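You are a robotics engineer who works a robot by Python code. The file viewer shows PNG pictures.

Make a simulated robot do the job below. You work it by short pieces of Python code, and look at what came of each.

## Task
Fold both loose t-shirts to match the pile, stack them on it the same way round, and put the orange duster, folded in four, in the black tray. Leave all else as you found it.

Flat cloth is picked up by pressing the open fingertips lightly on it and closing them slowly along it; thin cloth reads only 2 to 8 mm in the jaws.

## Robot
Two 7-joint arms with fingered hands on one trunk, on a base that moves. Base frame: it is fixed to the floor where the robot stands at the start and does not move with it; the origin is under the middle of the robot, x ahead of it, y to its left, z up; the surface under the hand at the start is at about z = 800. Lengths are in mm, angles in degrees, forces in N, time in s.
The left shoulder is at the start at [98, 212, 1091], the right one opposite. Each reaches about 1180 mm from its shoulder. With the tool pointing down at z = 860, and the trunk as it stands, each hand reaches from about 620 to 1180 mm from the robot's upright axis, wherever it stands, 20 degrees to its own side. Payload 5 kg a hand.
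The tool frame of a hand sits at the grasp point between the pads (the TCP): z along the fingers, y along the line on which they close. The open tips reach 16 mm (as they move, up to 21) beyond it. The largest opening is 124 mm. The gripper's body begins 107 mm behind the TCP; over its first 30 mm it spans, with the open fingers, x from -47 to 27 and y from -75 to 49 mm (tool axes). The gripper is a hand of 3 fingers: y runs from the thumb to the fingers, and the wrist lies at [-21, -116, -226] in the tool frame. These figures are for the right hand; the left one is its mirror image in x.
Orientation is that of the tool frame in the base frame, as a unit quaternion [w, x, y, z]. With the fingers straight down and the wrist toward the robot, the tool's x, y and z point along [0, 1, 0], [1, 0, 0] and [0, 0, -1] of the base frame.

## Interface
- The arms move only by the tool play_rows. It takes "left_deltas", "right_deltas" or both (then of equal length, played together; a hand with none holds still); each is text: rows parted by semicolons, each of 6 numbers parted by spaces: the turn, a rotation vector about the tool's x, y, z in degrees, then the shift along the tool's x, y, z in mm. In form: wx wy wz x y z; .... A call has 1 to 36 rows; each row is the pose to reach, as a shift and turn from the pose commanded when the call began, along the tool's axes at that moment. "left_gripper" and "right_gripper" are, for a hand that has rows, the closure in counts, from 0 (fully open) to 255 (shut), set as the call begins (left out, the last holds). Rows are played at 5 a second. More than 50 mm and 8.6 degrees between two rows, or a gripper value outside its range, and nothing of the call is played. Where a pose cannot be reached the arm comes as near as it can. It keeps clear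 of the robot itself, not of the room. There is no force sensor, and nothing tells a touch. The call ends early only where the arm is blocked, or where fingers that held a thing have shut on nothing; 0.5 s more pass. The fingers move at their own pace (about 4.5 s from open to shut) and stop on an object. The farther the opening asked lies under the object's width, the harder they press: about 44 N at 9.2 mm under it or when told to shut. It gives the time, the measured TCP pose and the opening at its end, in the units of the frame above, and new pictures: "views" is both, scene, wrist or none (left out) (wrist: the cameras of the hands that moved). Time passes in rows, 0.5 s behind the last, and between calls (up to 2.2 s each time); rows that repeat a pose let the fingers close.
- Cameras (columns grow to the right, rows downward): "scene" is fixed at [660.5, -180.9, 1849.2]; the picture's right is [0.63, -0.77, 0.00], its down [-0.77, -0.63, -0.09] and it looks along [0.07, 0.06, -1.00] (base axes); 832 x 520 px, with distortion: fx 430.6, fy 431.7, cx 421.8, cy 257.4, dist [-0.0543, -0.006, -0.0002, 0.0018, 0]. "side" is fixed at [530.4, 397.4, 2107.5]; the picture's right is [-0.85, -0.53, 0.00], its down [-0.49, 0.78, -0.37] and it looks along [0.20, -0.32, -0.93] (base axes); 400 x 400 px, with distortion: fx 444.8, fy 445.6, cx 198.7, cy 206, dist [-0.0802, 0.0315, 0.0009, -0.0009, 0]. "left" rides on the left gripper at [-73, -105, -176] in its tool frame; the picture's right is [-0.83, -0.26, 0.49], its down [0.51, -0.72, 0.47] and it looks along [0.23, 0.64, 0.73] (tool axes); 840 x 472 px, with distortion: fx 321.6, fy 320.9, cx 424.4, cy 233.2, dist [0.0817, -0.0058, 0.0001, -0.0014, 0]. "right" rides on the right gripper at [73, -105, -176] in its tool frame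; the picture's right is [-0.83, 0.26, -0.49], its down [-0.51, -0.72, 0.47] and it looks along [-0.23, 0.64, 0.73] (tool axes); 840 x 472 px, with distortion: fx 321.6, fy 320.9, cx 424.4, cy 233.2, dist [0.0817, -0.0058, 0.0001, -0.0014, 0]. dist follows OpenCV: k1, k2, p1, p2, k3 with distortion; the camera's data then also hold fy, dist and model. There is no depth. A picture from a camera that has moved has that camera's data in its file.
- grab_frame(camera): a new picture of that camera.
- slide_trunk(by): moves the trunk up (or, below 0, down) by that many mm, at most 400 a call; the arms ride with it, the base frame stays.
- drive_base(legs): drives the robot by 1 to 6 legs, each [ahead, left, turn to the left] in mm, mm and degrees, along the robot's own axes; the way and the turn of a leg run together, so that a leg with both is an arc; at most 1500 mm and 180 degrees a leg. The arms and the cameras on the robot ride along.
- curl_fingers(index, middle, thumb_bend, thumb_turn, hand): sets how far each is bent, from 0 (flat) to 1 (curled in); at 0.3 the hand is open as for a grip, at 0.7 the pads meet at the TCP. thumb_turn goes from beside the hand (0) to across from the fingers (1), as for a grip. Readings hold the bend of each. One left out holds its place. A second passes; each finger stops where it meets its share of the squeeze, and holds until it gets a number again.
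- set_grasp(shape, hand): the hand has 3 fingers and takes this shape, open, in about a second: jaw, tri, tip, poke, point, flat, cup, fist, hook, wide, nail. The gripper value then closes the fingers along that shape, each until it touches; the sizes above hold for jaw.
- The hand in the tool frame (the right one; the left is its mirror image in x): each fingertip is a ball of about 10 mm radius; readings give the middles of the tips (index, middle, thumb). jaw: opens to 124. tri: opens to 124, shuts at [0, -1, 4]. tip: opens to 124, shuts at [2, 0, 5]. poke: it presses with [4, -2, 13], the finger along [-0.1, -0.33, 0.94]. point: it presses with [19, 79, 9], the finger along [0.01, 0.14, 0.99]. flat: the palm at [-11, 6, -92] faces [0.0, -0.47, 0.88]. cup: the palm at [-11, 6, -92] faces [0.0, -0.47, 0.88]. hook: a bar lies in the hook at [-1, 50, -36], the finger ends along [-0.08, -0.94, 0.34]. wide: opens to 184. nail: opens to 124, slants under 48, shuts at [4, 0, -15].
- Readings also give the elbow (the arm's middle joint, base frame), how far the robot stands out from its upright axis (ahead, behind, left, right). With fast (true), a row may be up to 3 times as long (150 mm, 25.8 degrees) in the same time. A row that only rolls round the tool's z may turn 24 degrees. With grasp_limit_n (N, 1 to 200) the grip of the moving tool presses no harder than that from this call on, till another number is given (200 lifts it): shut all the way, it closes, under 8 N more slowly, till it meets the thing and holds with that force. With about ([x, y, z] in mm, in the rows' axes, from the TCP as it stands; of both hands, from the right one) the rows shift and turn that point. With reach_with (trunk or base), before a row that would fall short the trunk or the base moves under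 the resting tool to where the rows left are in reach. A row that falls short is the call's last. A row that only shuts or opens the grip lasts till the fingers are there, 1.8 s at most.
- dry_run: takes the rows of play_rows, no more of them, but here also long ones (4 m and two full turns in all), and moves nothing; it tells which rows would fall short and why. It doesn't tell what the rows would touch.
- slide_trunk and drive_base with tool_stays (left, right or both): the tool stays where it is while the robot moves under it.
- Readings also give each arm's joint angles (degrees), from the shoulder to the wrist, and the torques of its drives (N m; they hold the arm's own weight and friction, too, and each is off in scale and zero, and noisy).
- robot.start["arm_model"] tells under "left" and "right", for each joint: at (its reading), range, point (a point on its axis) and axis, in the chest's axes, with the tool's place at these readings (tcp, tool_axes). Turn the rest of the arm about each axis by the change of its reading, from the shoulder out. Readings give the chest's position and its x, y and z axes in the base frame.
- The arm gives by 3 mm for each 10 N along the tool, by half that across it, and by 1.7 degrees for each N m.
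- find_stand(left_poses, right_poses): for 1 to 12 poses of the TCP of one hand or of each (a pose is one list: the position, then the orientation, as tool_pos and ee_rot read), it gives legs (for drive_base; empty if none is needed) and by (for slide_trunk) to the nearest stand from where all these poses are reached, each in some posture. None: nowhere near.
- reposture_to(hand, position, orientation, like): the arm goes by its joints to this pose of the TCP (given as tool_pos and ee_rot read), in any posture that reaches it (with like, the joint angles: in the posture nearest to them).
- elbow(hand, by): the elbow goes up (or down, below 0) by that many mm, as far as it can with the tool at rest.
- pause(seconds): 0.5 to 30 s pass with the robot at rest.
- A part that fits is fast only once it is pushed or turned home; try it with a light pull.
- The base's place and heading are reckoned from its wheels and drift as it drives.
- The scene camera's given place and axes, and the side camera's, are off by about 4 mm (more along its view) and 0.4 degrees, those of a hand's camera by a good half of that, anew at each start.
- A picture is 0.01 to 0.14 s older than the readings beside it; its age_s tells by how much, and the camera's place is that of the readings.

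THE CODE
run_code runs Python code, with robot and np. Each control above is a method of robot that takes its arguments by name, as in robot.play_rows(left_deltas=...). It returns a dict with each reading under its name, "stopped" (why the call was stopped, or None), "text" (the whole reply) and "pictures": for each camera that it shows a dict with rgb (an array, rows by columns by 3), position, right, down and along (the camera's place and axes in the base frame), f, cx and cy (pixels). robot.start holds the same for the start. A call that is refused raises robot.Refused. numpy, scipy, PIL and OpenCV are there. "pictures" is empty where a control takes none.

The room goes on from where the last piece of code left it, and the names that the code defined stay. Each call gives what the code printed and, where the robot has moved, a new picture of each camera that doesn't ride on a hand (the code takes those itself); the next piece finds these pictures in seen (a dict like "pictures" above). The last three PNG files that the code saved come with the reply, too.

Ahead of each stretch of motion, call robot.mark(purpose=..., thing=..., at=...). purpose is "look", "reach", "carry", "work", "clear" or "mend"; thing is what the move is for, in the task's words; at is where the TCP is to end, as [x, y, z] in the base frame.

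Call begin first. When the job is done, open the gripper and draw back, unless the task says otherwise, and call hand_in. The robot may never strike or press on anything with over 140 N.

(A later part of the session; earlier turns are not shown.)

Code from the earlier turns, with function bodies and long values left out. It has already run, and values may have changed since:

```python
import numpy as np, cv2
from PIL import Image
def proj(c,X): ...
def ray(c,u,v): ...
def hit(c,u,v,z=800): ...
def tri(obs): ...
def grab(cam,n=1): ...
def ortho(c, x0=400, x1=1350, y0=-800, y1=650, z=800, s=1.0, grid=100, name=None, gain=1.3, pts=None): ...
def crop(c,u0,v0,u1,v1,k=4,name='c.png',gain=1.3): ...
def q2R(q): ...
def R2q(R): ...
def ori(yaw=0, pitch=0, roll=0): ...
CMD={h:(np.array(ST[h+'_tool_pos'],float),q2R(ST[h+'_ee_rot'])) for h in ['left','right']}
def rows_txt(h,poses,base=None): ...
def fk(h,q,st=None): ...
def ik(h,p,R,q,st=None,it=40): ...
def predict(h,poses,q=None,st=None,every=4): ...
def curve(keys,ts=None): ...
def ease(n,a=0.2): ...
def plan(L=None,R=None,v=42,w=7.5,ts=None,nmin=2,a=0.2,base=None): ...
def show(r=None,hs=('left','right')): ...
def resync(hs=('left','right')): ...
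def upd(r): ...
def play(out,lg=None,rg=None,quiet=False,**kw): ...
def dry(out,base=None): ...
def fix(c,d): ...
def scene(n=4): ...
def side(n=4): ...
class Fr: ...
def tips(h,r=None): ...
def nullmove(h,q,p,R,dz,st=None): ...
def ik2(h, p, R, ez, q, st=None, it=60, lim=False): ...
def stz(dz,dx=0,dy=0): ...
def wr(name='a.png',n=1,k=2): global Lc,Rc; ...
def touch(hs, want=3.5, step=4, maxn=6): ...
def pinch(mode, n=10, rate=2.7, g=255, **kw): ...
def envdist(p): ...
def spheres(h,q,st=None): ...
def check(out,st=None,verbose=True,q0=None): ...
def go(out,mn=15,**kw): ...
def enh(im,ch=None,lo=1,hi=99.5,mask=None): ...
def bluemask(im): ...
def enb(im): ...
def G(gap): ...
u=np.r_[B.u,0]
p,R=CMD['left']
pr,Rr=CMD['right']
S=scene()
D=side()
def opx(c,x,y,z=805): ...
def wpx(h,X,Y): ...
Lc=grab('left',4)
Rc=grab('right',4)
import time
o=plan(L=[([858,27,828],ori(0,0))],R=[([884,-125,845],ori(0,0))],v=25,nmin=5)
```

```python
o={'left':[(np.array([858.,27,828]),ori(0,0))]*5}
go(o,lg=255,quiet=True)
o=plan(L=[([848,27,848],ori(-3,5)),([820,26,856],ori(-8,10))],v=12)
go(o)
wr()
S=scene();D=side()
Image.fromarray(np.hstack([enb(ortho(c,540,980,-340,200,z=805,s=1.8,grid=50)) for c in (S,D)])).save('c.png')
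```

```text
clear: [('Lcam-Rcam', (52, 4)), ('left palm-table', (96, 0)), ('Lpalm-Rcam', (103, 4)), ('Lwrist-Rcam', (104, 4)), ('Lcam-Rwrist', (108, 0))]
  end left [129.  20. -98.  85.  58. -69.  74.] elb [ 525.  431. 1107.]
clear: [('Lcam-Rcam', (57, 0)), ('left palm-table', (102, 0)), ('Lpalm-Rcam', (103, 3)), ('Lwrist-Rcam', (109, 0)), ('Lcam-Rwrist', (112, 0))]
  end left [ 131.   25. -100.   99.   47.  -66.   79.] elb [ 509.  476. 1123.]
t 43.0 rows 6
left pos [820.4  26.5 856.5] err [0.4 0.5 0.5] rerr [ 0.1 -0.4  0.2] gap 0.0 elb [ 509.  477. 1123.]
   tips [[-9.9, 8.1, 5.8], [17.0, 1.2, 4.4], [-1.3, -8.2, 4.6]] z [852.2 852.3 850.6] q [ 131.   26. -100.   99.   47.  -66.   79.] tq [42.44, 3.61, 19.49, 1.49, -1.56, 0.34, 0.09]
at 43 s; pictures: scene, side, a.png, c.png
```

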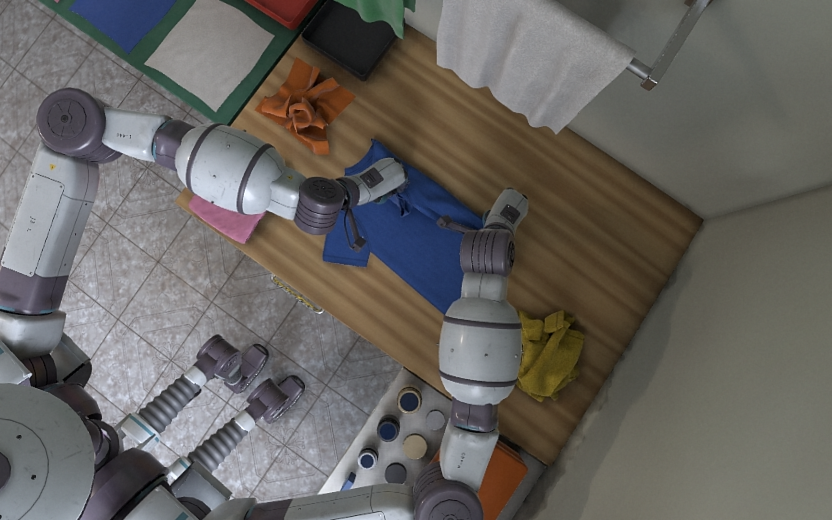

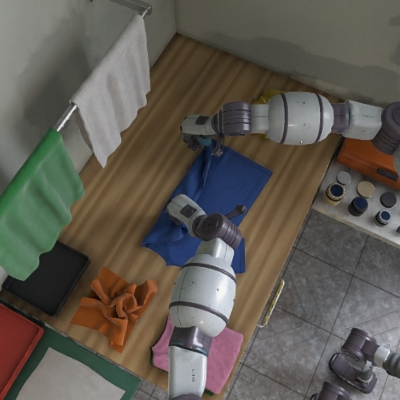

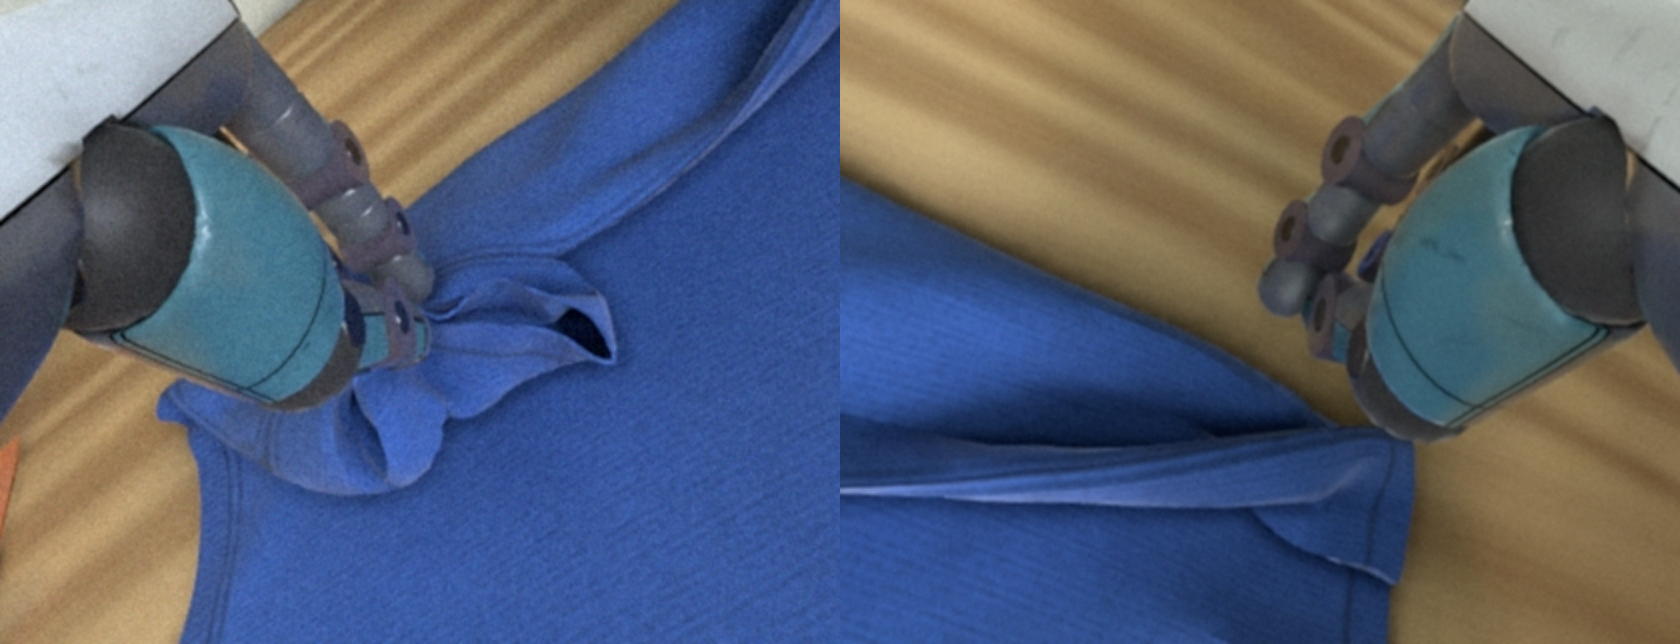

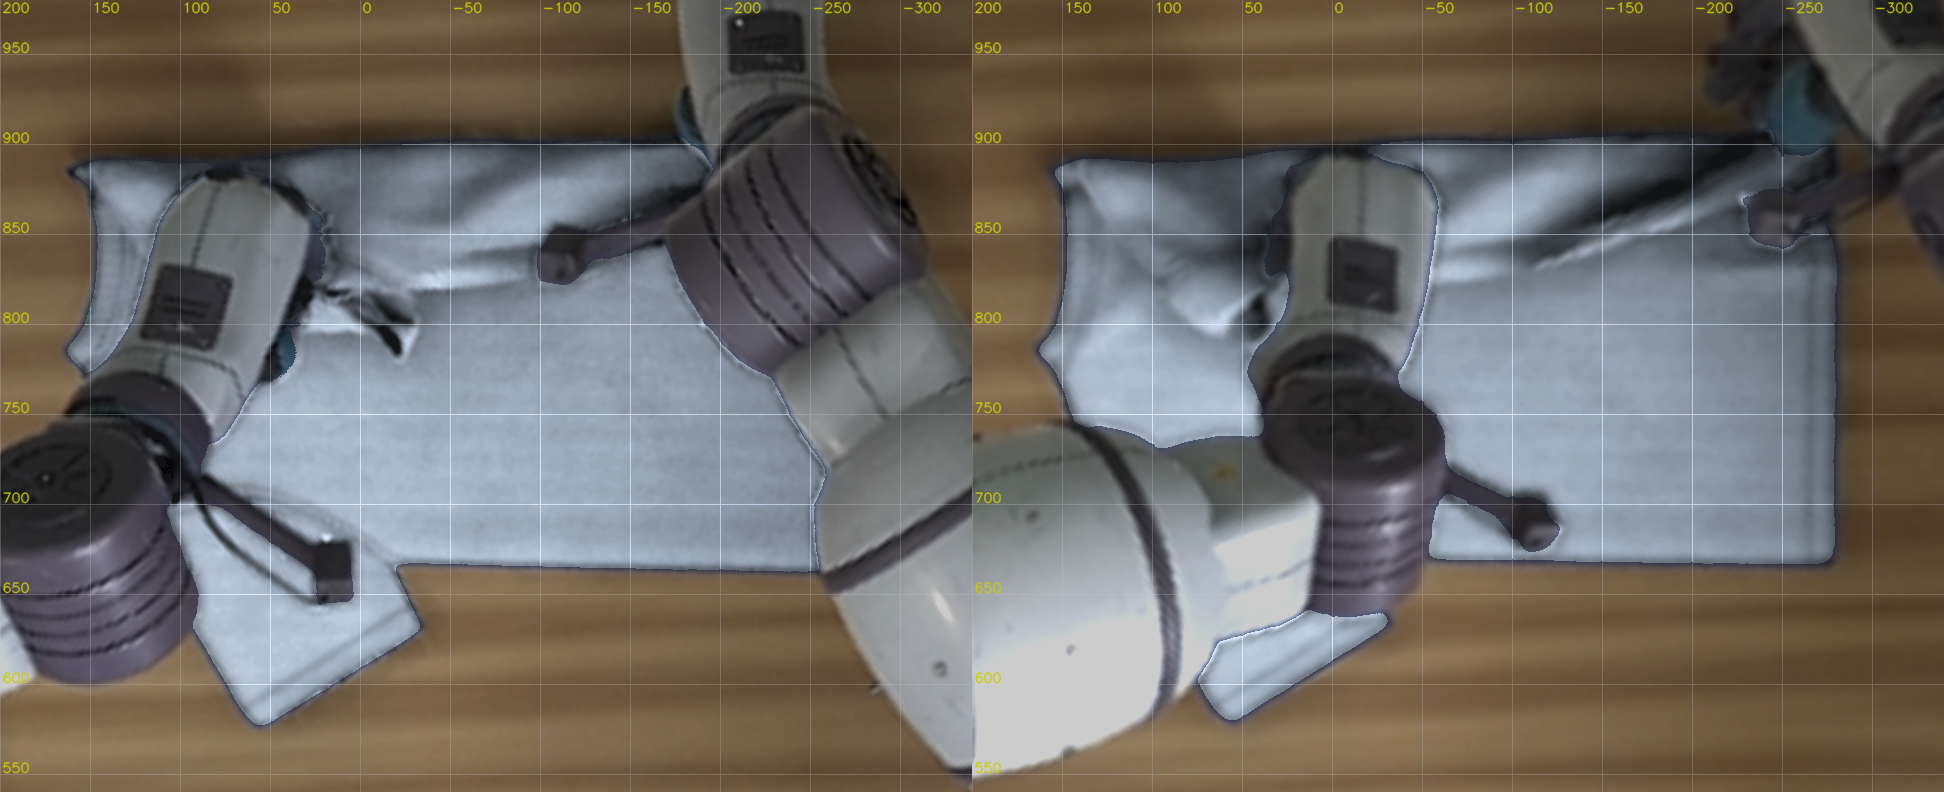

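```python
Lc=grab('left',4);Rc=grab('right',4)
Image.fromarray(np.vstack([np.hstack([enb(ortho(c,780,940,-300,0,z=z,s=3,grid=20)) for c in (Rc,Lc)]) for z in (800,825)])).save('a.png')
Image.fromarray(np.hstack([enb(ortho(c,780,940,-300,0,z=825,s=3,grid=20)) for c in (S,D)])).save('b.png')
```

```text
at 43 s; pictures: a.png, b.png
```

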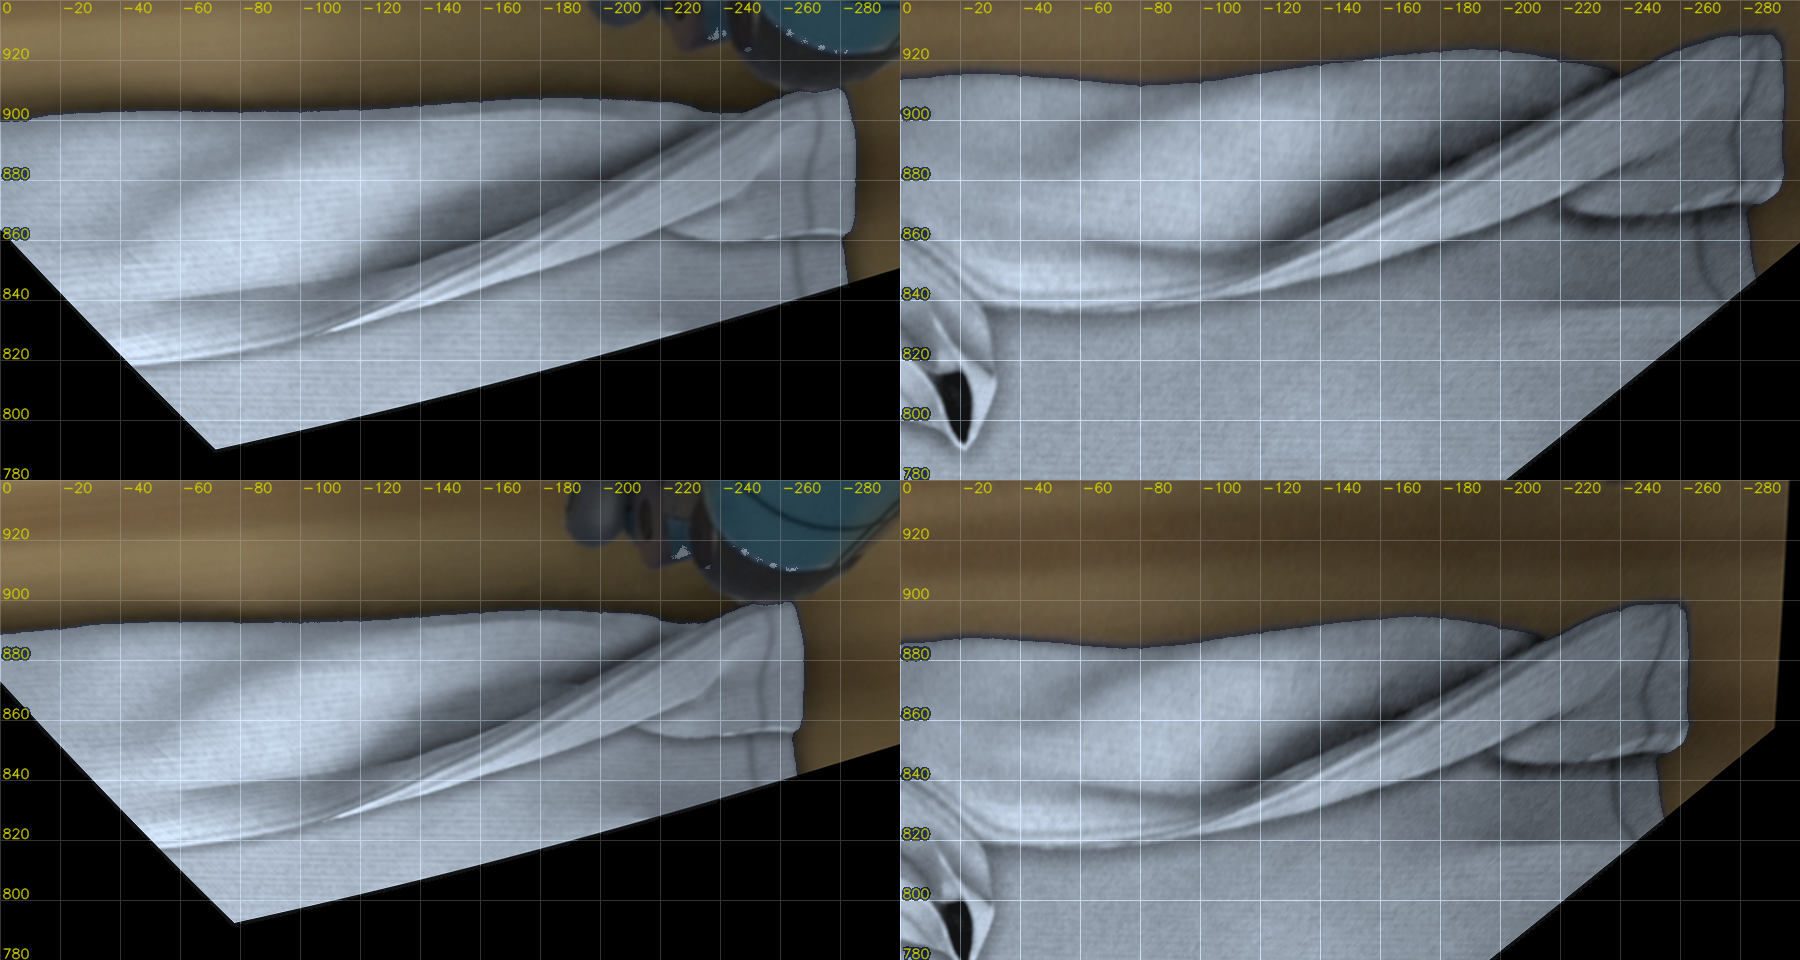

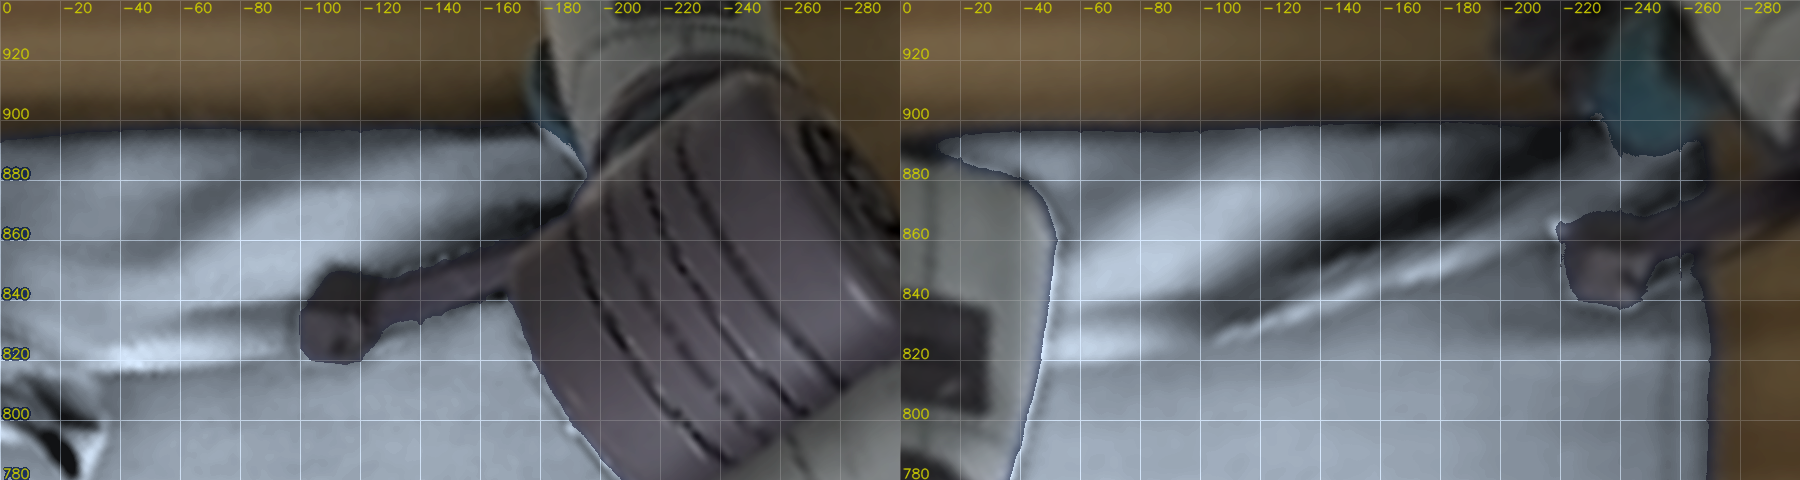

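View /workdir/runs/start0/a.png

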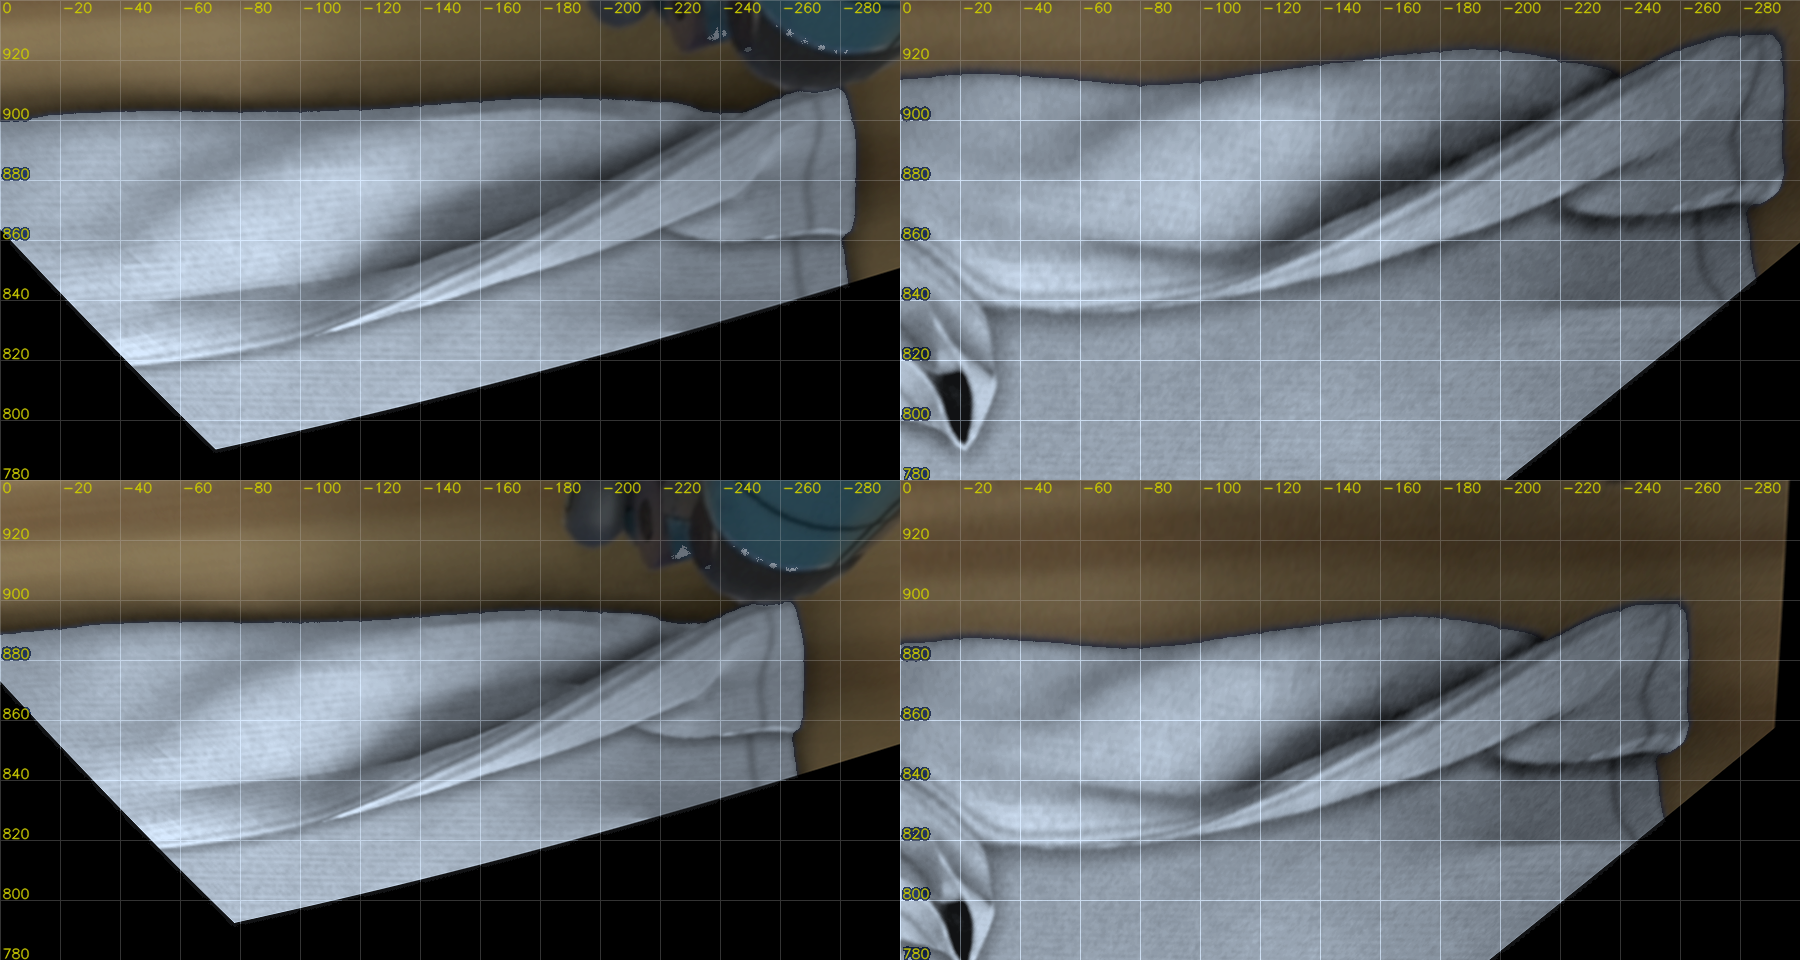

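```python
robot.mark(purpose='mend',thing='blue t-shirt: regrip the sleeve by its tip',at=[800,60,880])
o=plan(L=[([812,27,852],ori(-8,10))],v=3,nmin=5)
go(o,lg=G(30),quiet=True)
o=plan(L=[([808,35,880],ori(-12,6)),([815,75,900],ori(-20,0))],v=20)
go(o)
wr(n=3)
S=scene();D=side()
Image.fromarray(np.vstack([np.hstack([enb(ortho(c,740,930,-80,180,z=815,s=3.2,grid=20)) for c in cs]) for cs in ((Rc,Lc),(S,D))])).save('c.png')
```

```text
clear: [('Lpalm-Rcam', (106, 0)), ('left palm-table', (116, 4)), ('Lcam-Rcam', (119, 0)), ('Lcam-Rwrist', (154, 0)), ('left jlim1', (155, 0))]
  end left [ 131.   26. -101.  100.   46.  -66.   80.] elb [ 508.  479. 1121.]
clear: [('Lpalm-Rcam', (107, 0)), ('Lcam-Rcam', (127, 0)), ('left palm-table', (130, 0)), ('left jlim1', (140, 4)), ('Lcam-Rwrist', (159, 0))]
  end left [135.  31. -98.  95.  69. -61.  53.] elb [ 488.  515. 1152.]
t 46.3 rows 5
left pos [815.5  75.6 900. ] err [0.5 0.6 0. ] rerr [ 0.1 -0.6  0.4] gap 31.8 elb [ 488.  517. 1150.]
   tips [[-8.5, 25.7, 4.7], [15.4, 25.2, 4.8], [0.3, -25.0, 2.5]] z [895.3 895.  897.6] q [134.  31. -97.  95.  69. -60.  52.] tq [42.78, 1.6, 19.32, 0.99, -1.1, 0.64, 0.19]
at 46 s; pictures: scene, side, a.png, c.png
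```

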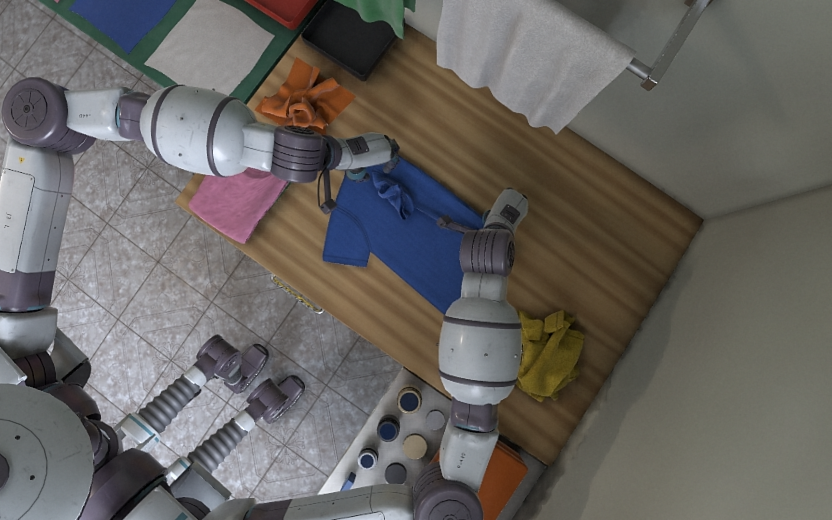

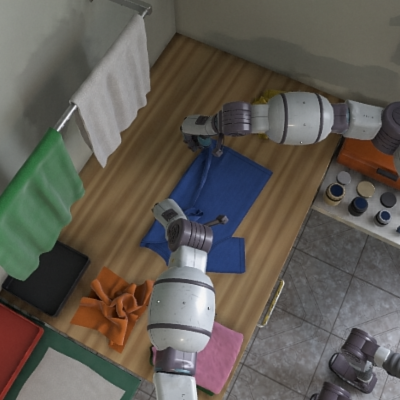

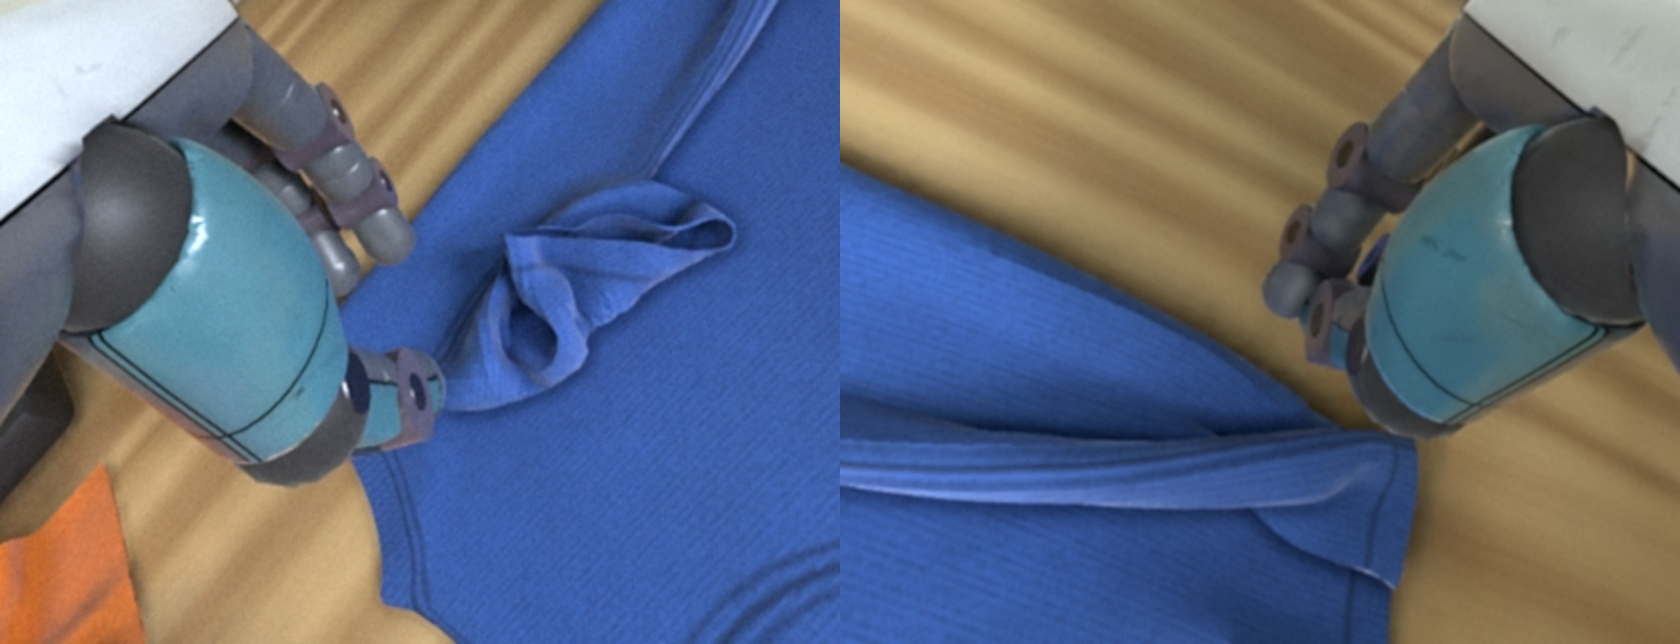

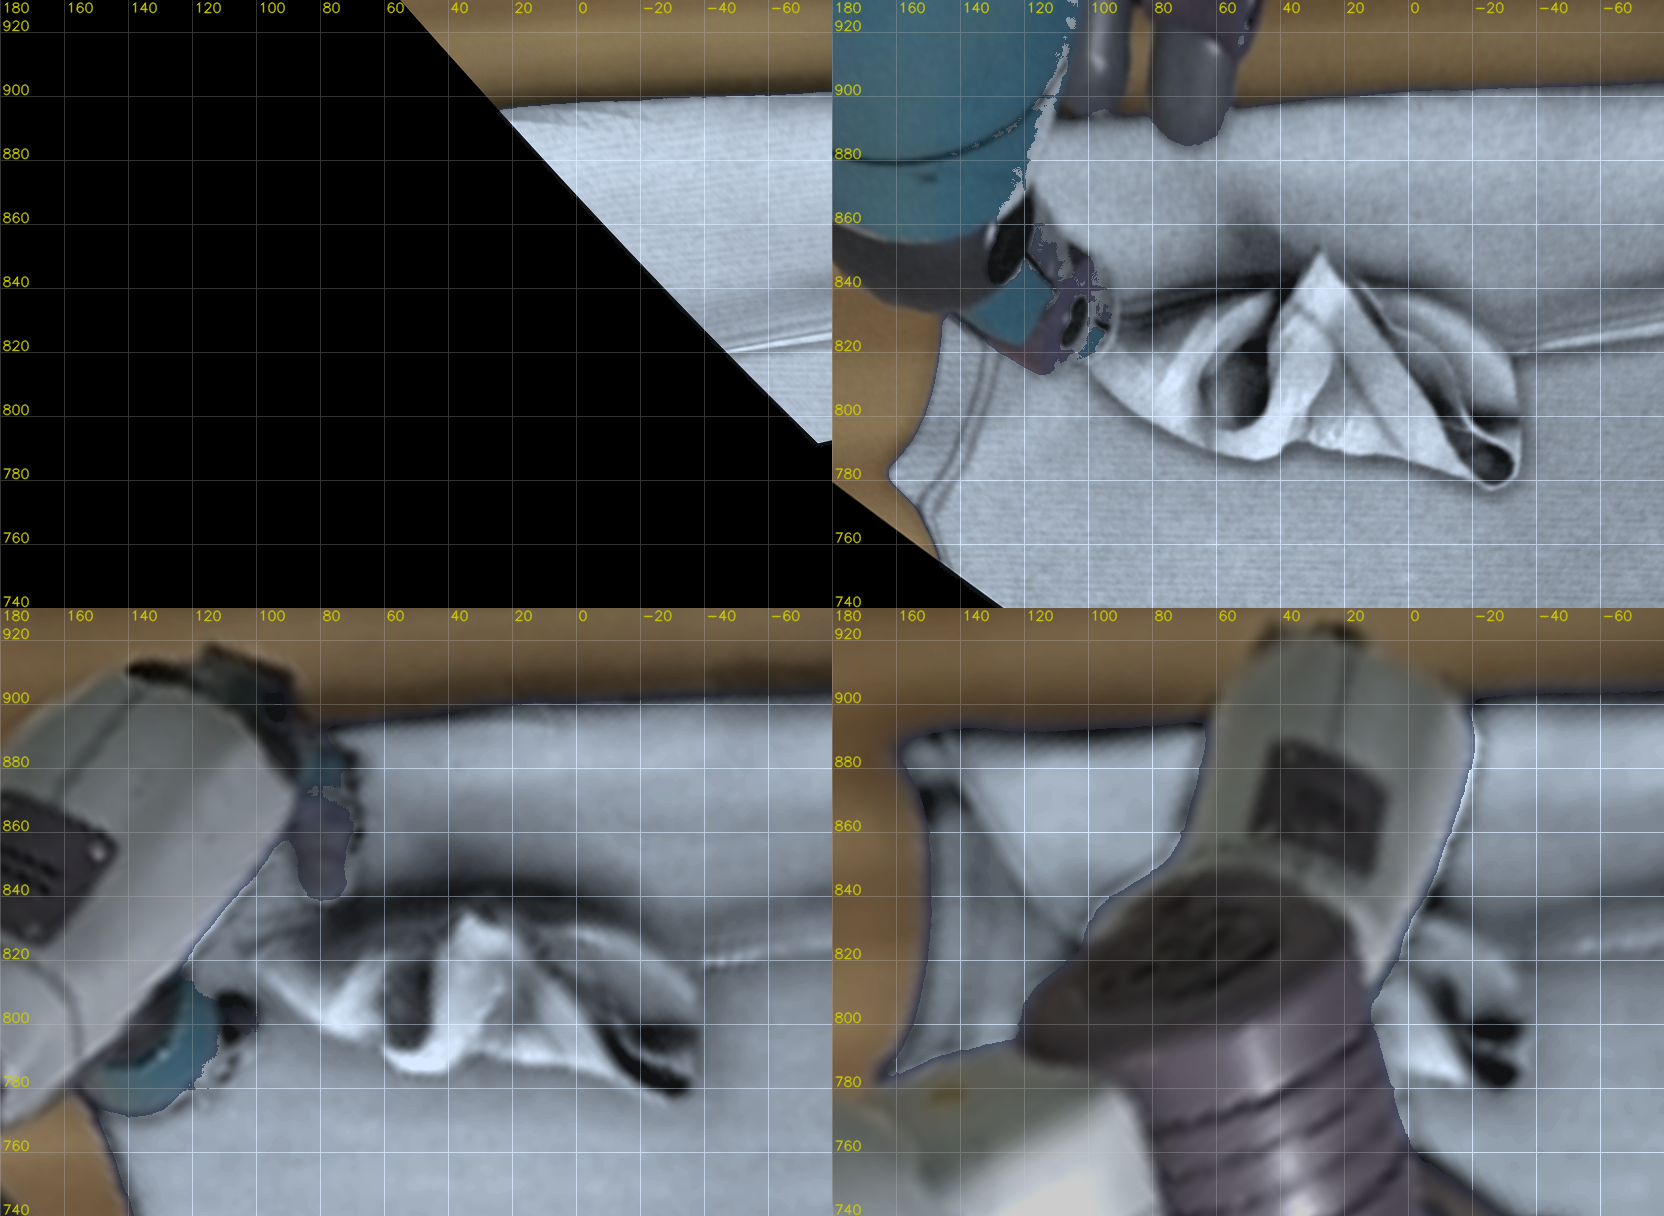

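```python
T,e=tri([(Lc,*opx(Lc,851,27,815)),(S,*opx(S,835,33,815))]); print(T,e)
print('ridge',tri([(Lc,*opx(Lc,838,0,815)),(S,*opx(S,830,0,815))]))
print('low tip',tri([(Lc,*opx(Lc,778,-27,815)),(S,*opx(S,776,-33,815))]))
tg=T+[-5,-3,-3]
o=plan(L=[(tg+[0,6,32],ori(-30,0)),(tg,ori(-30,0))],v=15)
go(o)
wr(n=2)
```

```text
[830.7466237   27.88227874 846.38182556] [np.float64(1.7514016332222624), np.float64(1.7514016332222873)]
ridge (array([8.30120008e+02, 1.22765252e-01, 8.25517194e+02]), [np.float64(2.574239357874002), np.float64(2.574239357874001)])
low tip (array([779.10059184, -30.48300059, 805.45813479]), [np.float64(2.173732039452691), np.float64(2.1737320394528195)])
clear: [('Lpalm-Rcam', (101, 5)), ('left palm-table', (111, 7)), ('Lcam-Rcam', (131, 7)), ('left jlim1', (143, 0)), ('Lwrist-Rcam', (158, 7))]
  end left [130.  26. -98.  90.  69. -54.  43.] elb [ 508.  478. 1117.]
t 48.5 rows 8
left pos [825.7  25.  843.6] err [-0.   0.1  0.2] rerr [ 0.3 -0.3 -0.1] gap 31.8 elb [ 509.  478. 1114.]
   tips [[-8.5, 25.7, 4.7], [15.4, 25.2, 4.8], [0.3, -25.0, 2.5]] z [838.8 838.6 841.2] q [130.  26. -98.  90.  70. -54.  42.] tq [43.78, 3.86, 19.27, 1.91, -0.8, 0.93, 0.21]
at 48 s; pictures: scene, side, a.png
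```

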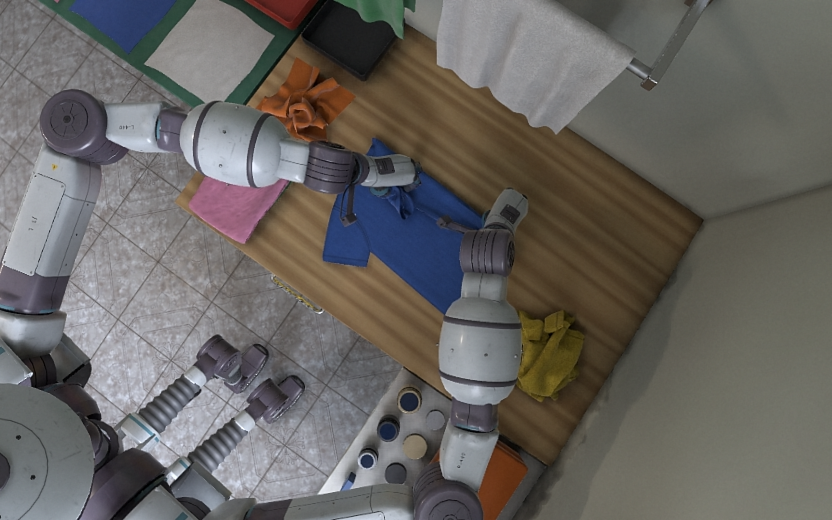

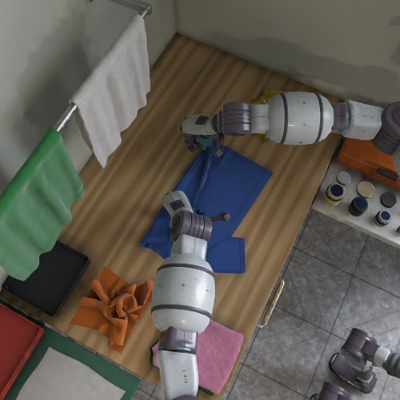

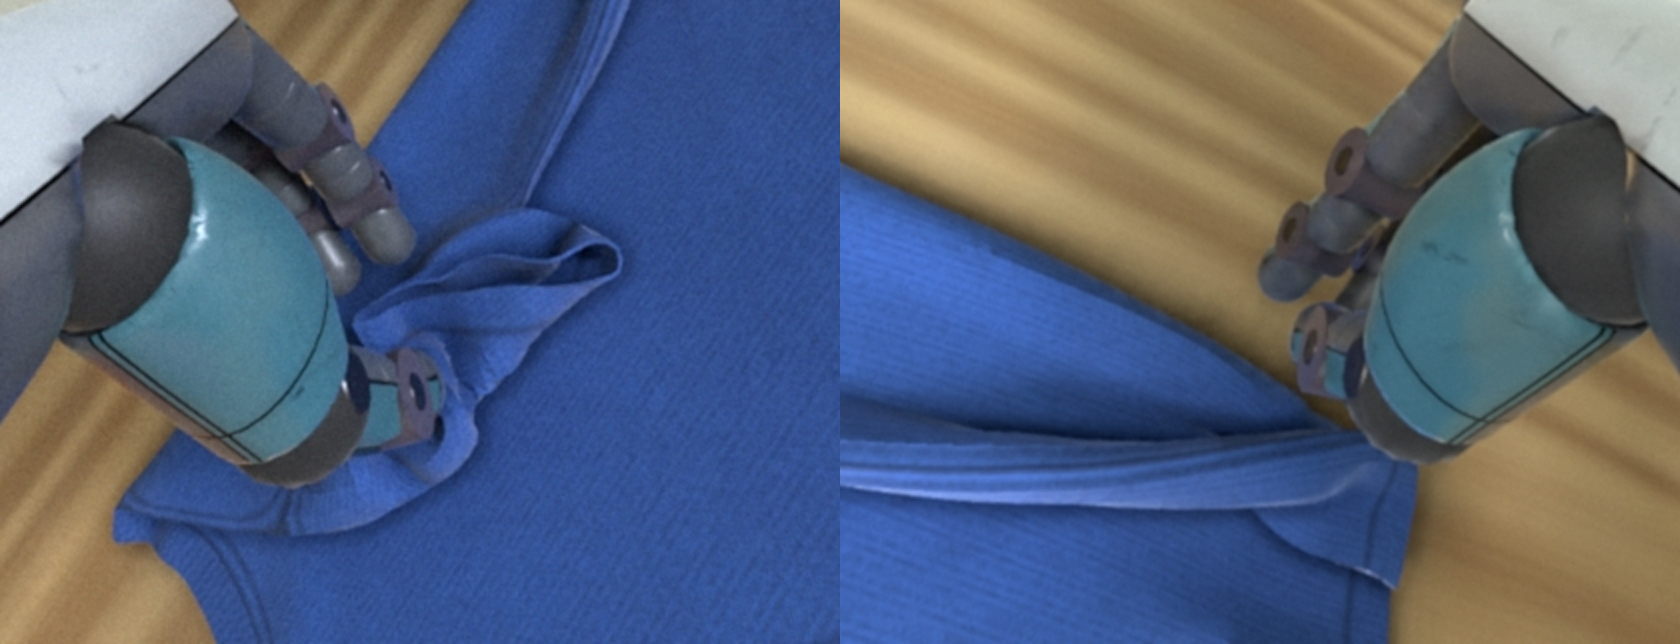

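```python
p,R=CMD['left']
p2=p+R.apply([-3,0,3])
o={'left':[(p+(p2-p)*min(1,(i+1)/2),R) for i in range(7)]}
go(o,lg=255,quiet=True)
robot.mark(purpose='mend',thing='blue t-shirt: straighten the far flap',at=[905,62,965])
o=plan(L=[([835,35,890],ori(-30,0)),([905,62,965],ori(-30,0))],v=22)
go(o)
wr(n=2)
S=scene();D=side()
Image.fromarray(np.hstack([Lc['rgb'],Rc['rgb']])).save('b.png')
Image.fromarray(np.hstack([enb(ortho(c,540,1020,-340,200,z=805,s=1.8,grid=50)) for c in (S,D)])).save('c.png')
```

```text
clear: [('Lpalm-Rcam', (104, 6)), ('left palm-table', (108, 1)), ('Lcam-Rcam', (130, 6)), ('Lwrist-Rcam', (155, 6)), ('left jlim1', (161, 0))]
  end left [130.  26. -98.  90.  69. -54.  43.] elb [ 509.  477. 1113.]
clear: [('left palm-towelW', (75, 9)), ('left palm-towelG', (86, 9)), ('Lpalm-Rcam', (102, 1)), ('left palm-table', (116, 0)), ('left wrist-towelG', (129, 9))]
  end left [135.  23. -93.  74.  83. -59.  25.] elb [ 511.  459. 1161.]
t 53.4 rows 10
left pos [905.7  62.7 965.4] err [0.7 0.7 0.4] rerr [ 0.1 -0.5  0.4] gap 0.0 elb [ 511.  459. 1158.]
   tips [[-9.3, 3.9, 5.0], [16.9, 4.3, 5.5], [-0.5, -5.7, 4.1]] z [960.5 959.8 961.3] q [135.  23. -92.  74.  84. -59.  24.] tq [47.99, 3.29, 17.81, 1.46, -0.65, 1.04, 0.13]
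at 54 s; pictures: scene, side, a.png, b.png, c.png
```

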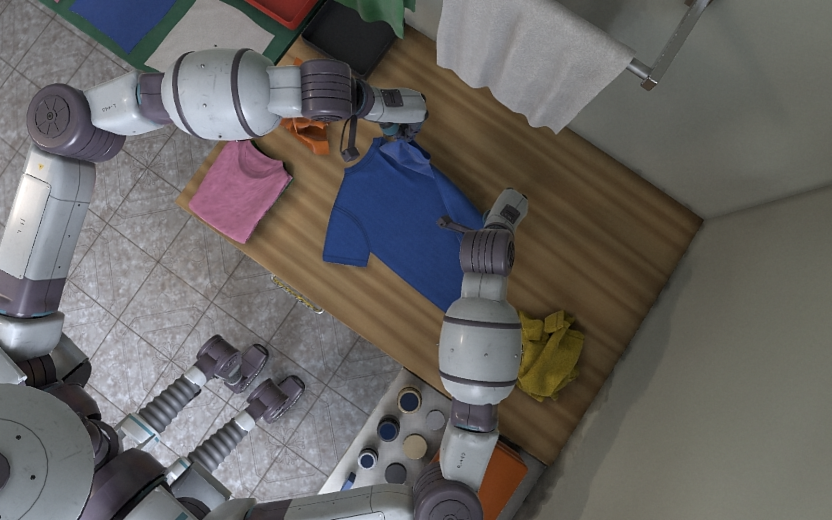

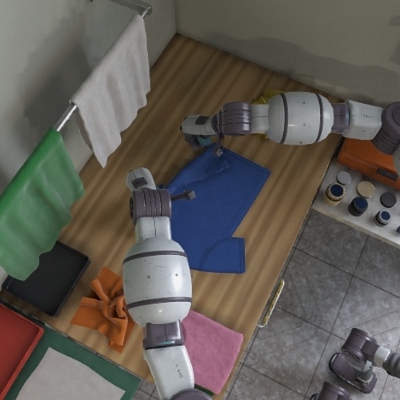

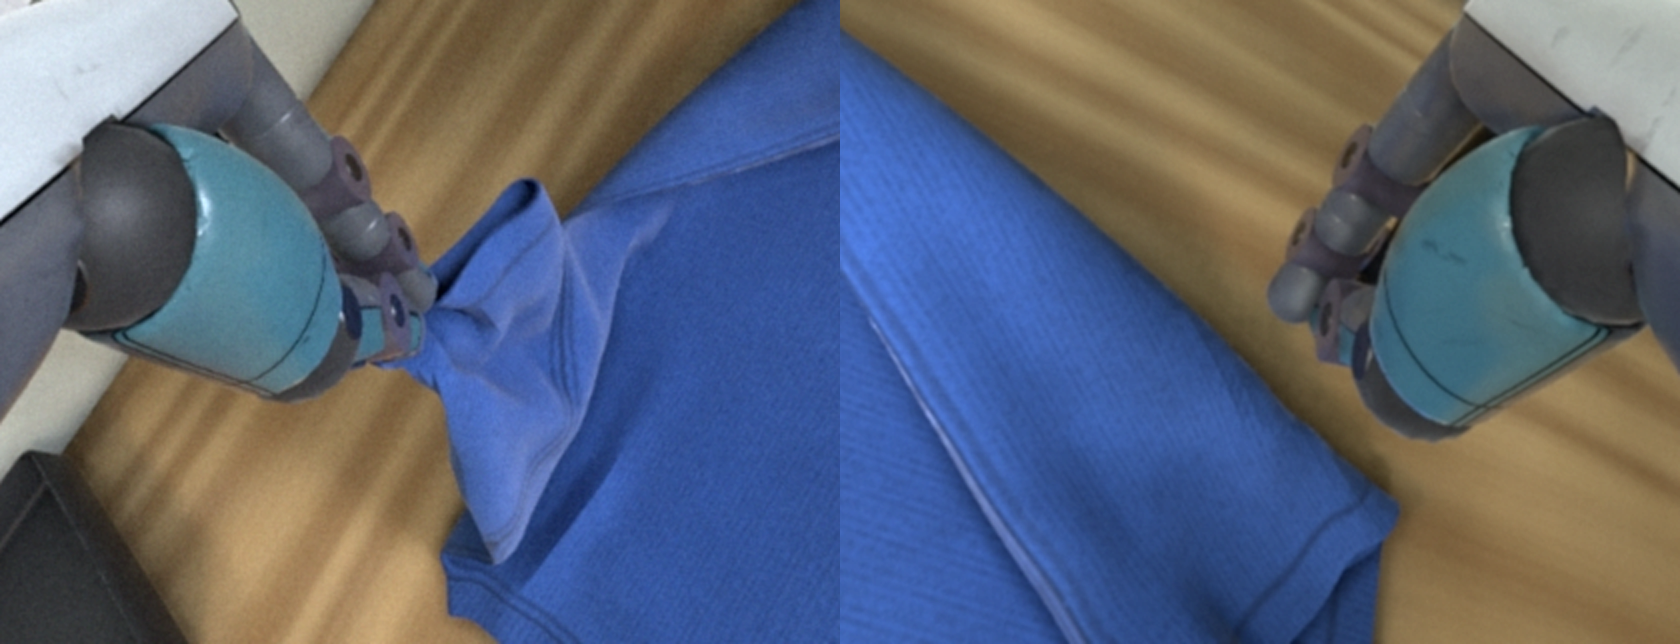

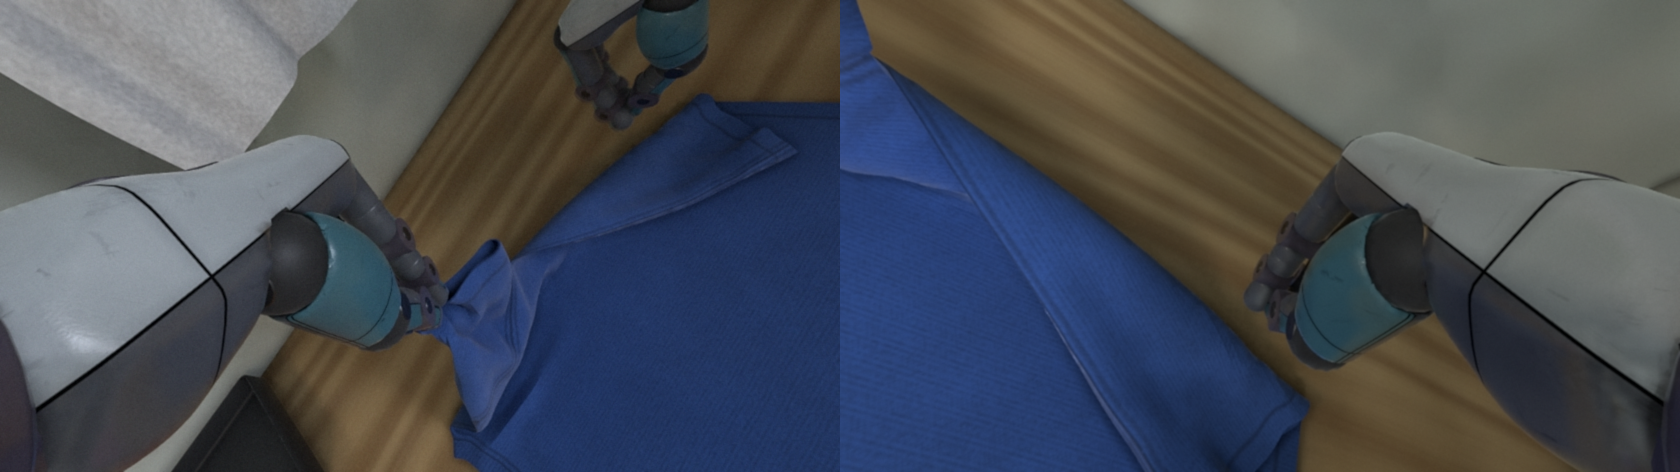

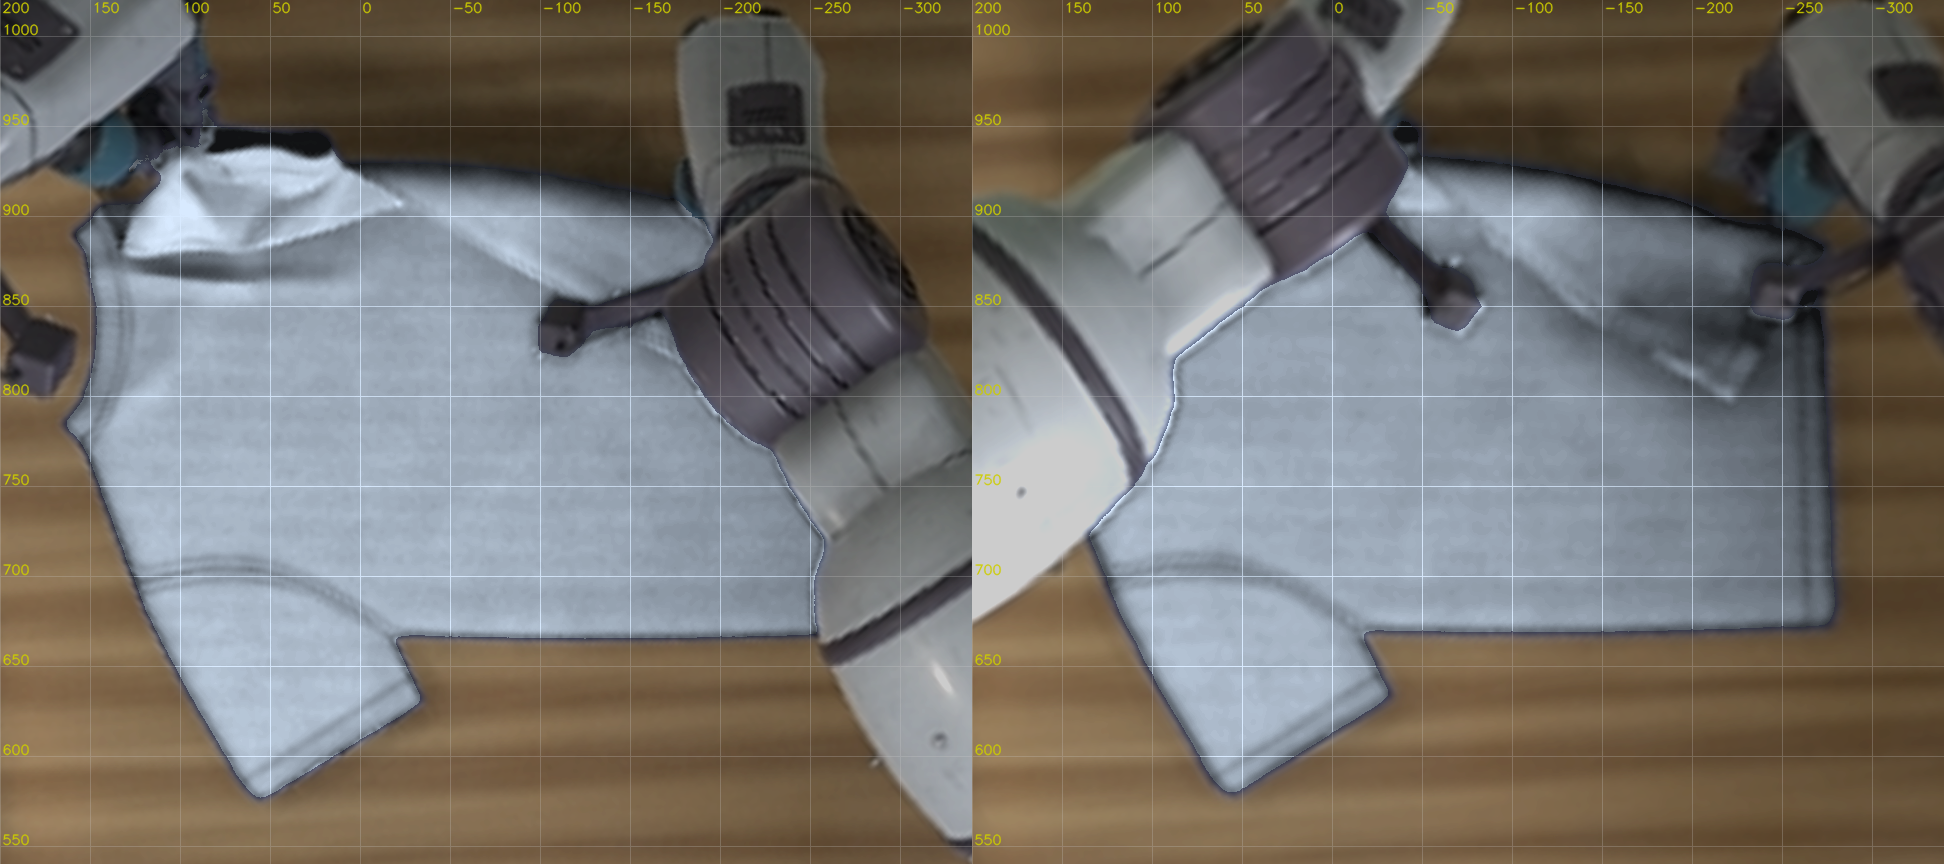

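```python
robot.mark(purpose='work',thing='blue t-shirt: fold the far side in',at=[778,55,835])
o=plan(L=[([850,56,945],ori(-28,5)),([800,53,885],ori(-24,15)),([778,53,838],ori(-20,25))],v=22)
go(o)
wr(n=2)
def top(x0=540,x1=1020,y0=-340,y1=200,s=1.8,z=805,f=None,name='c.png',grid=50):
    global S,D
    S=scene();D=side(); f=f or enb
    Image.fromarray(np.hstack([f(ortho(c,x0,x1,y0,y1,z=z,s=s,grid=grid)) for c in (S,D)])).save(name)
top()
```

```text
clear: [('left palm-towelW', (84, 0)), ('left palm-table', (88, 10)), ('left palm-towelG', (93, 0)), ('left fore-pile', (94, 10)), ('left wrist-pile', (116, 10))]
  end left [121.  37. -97. 113.  21. -58.  80.] elb [ 466.  560. 1054.]
t 56.7 rows 11
left pos [778.   53.4 838.5] err [0.  0.4 0.5] rerr [ 0.  -0.4  0. ] gap 0.0 elb [ 465.  562. 1052.]
   tips [[-9.3, 3.9, 5.0], [16.9, 4.3, 5.5], [-0.5, -5.7, 4.1]] z [835.7 835.2 832.4] q [121.  37. -96. 113.  22. -57.  80.] tq [37.78, 3.73, 18.94, 4.19, -1.65, 0.3, 0.11]
at 57 s; pictures: scene, side, a.png, c.png
```

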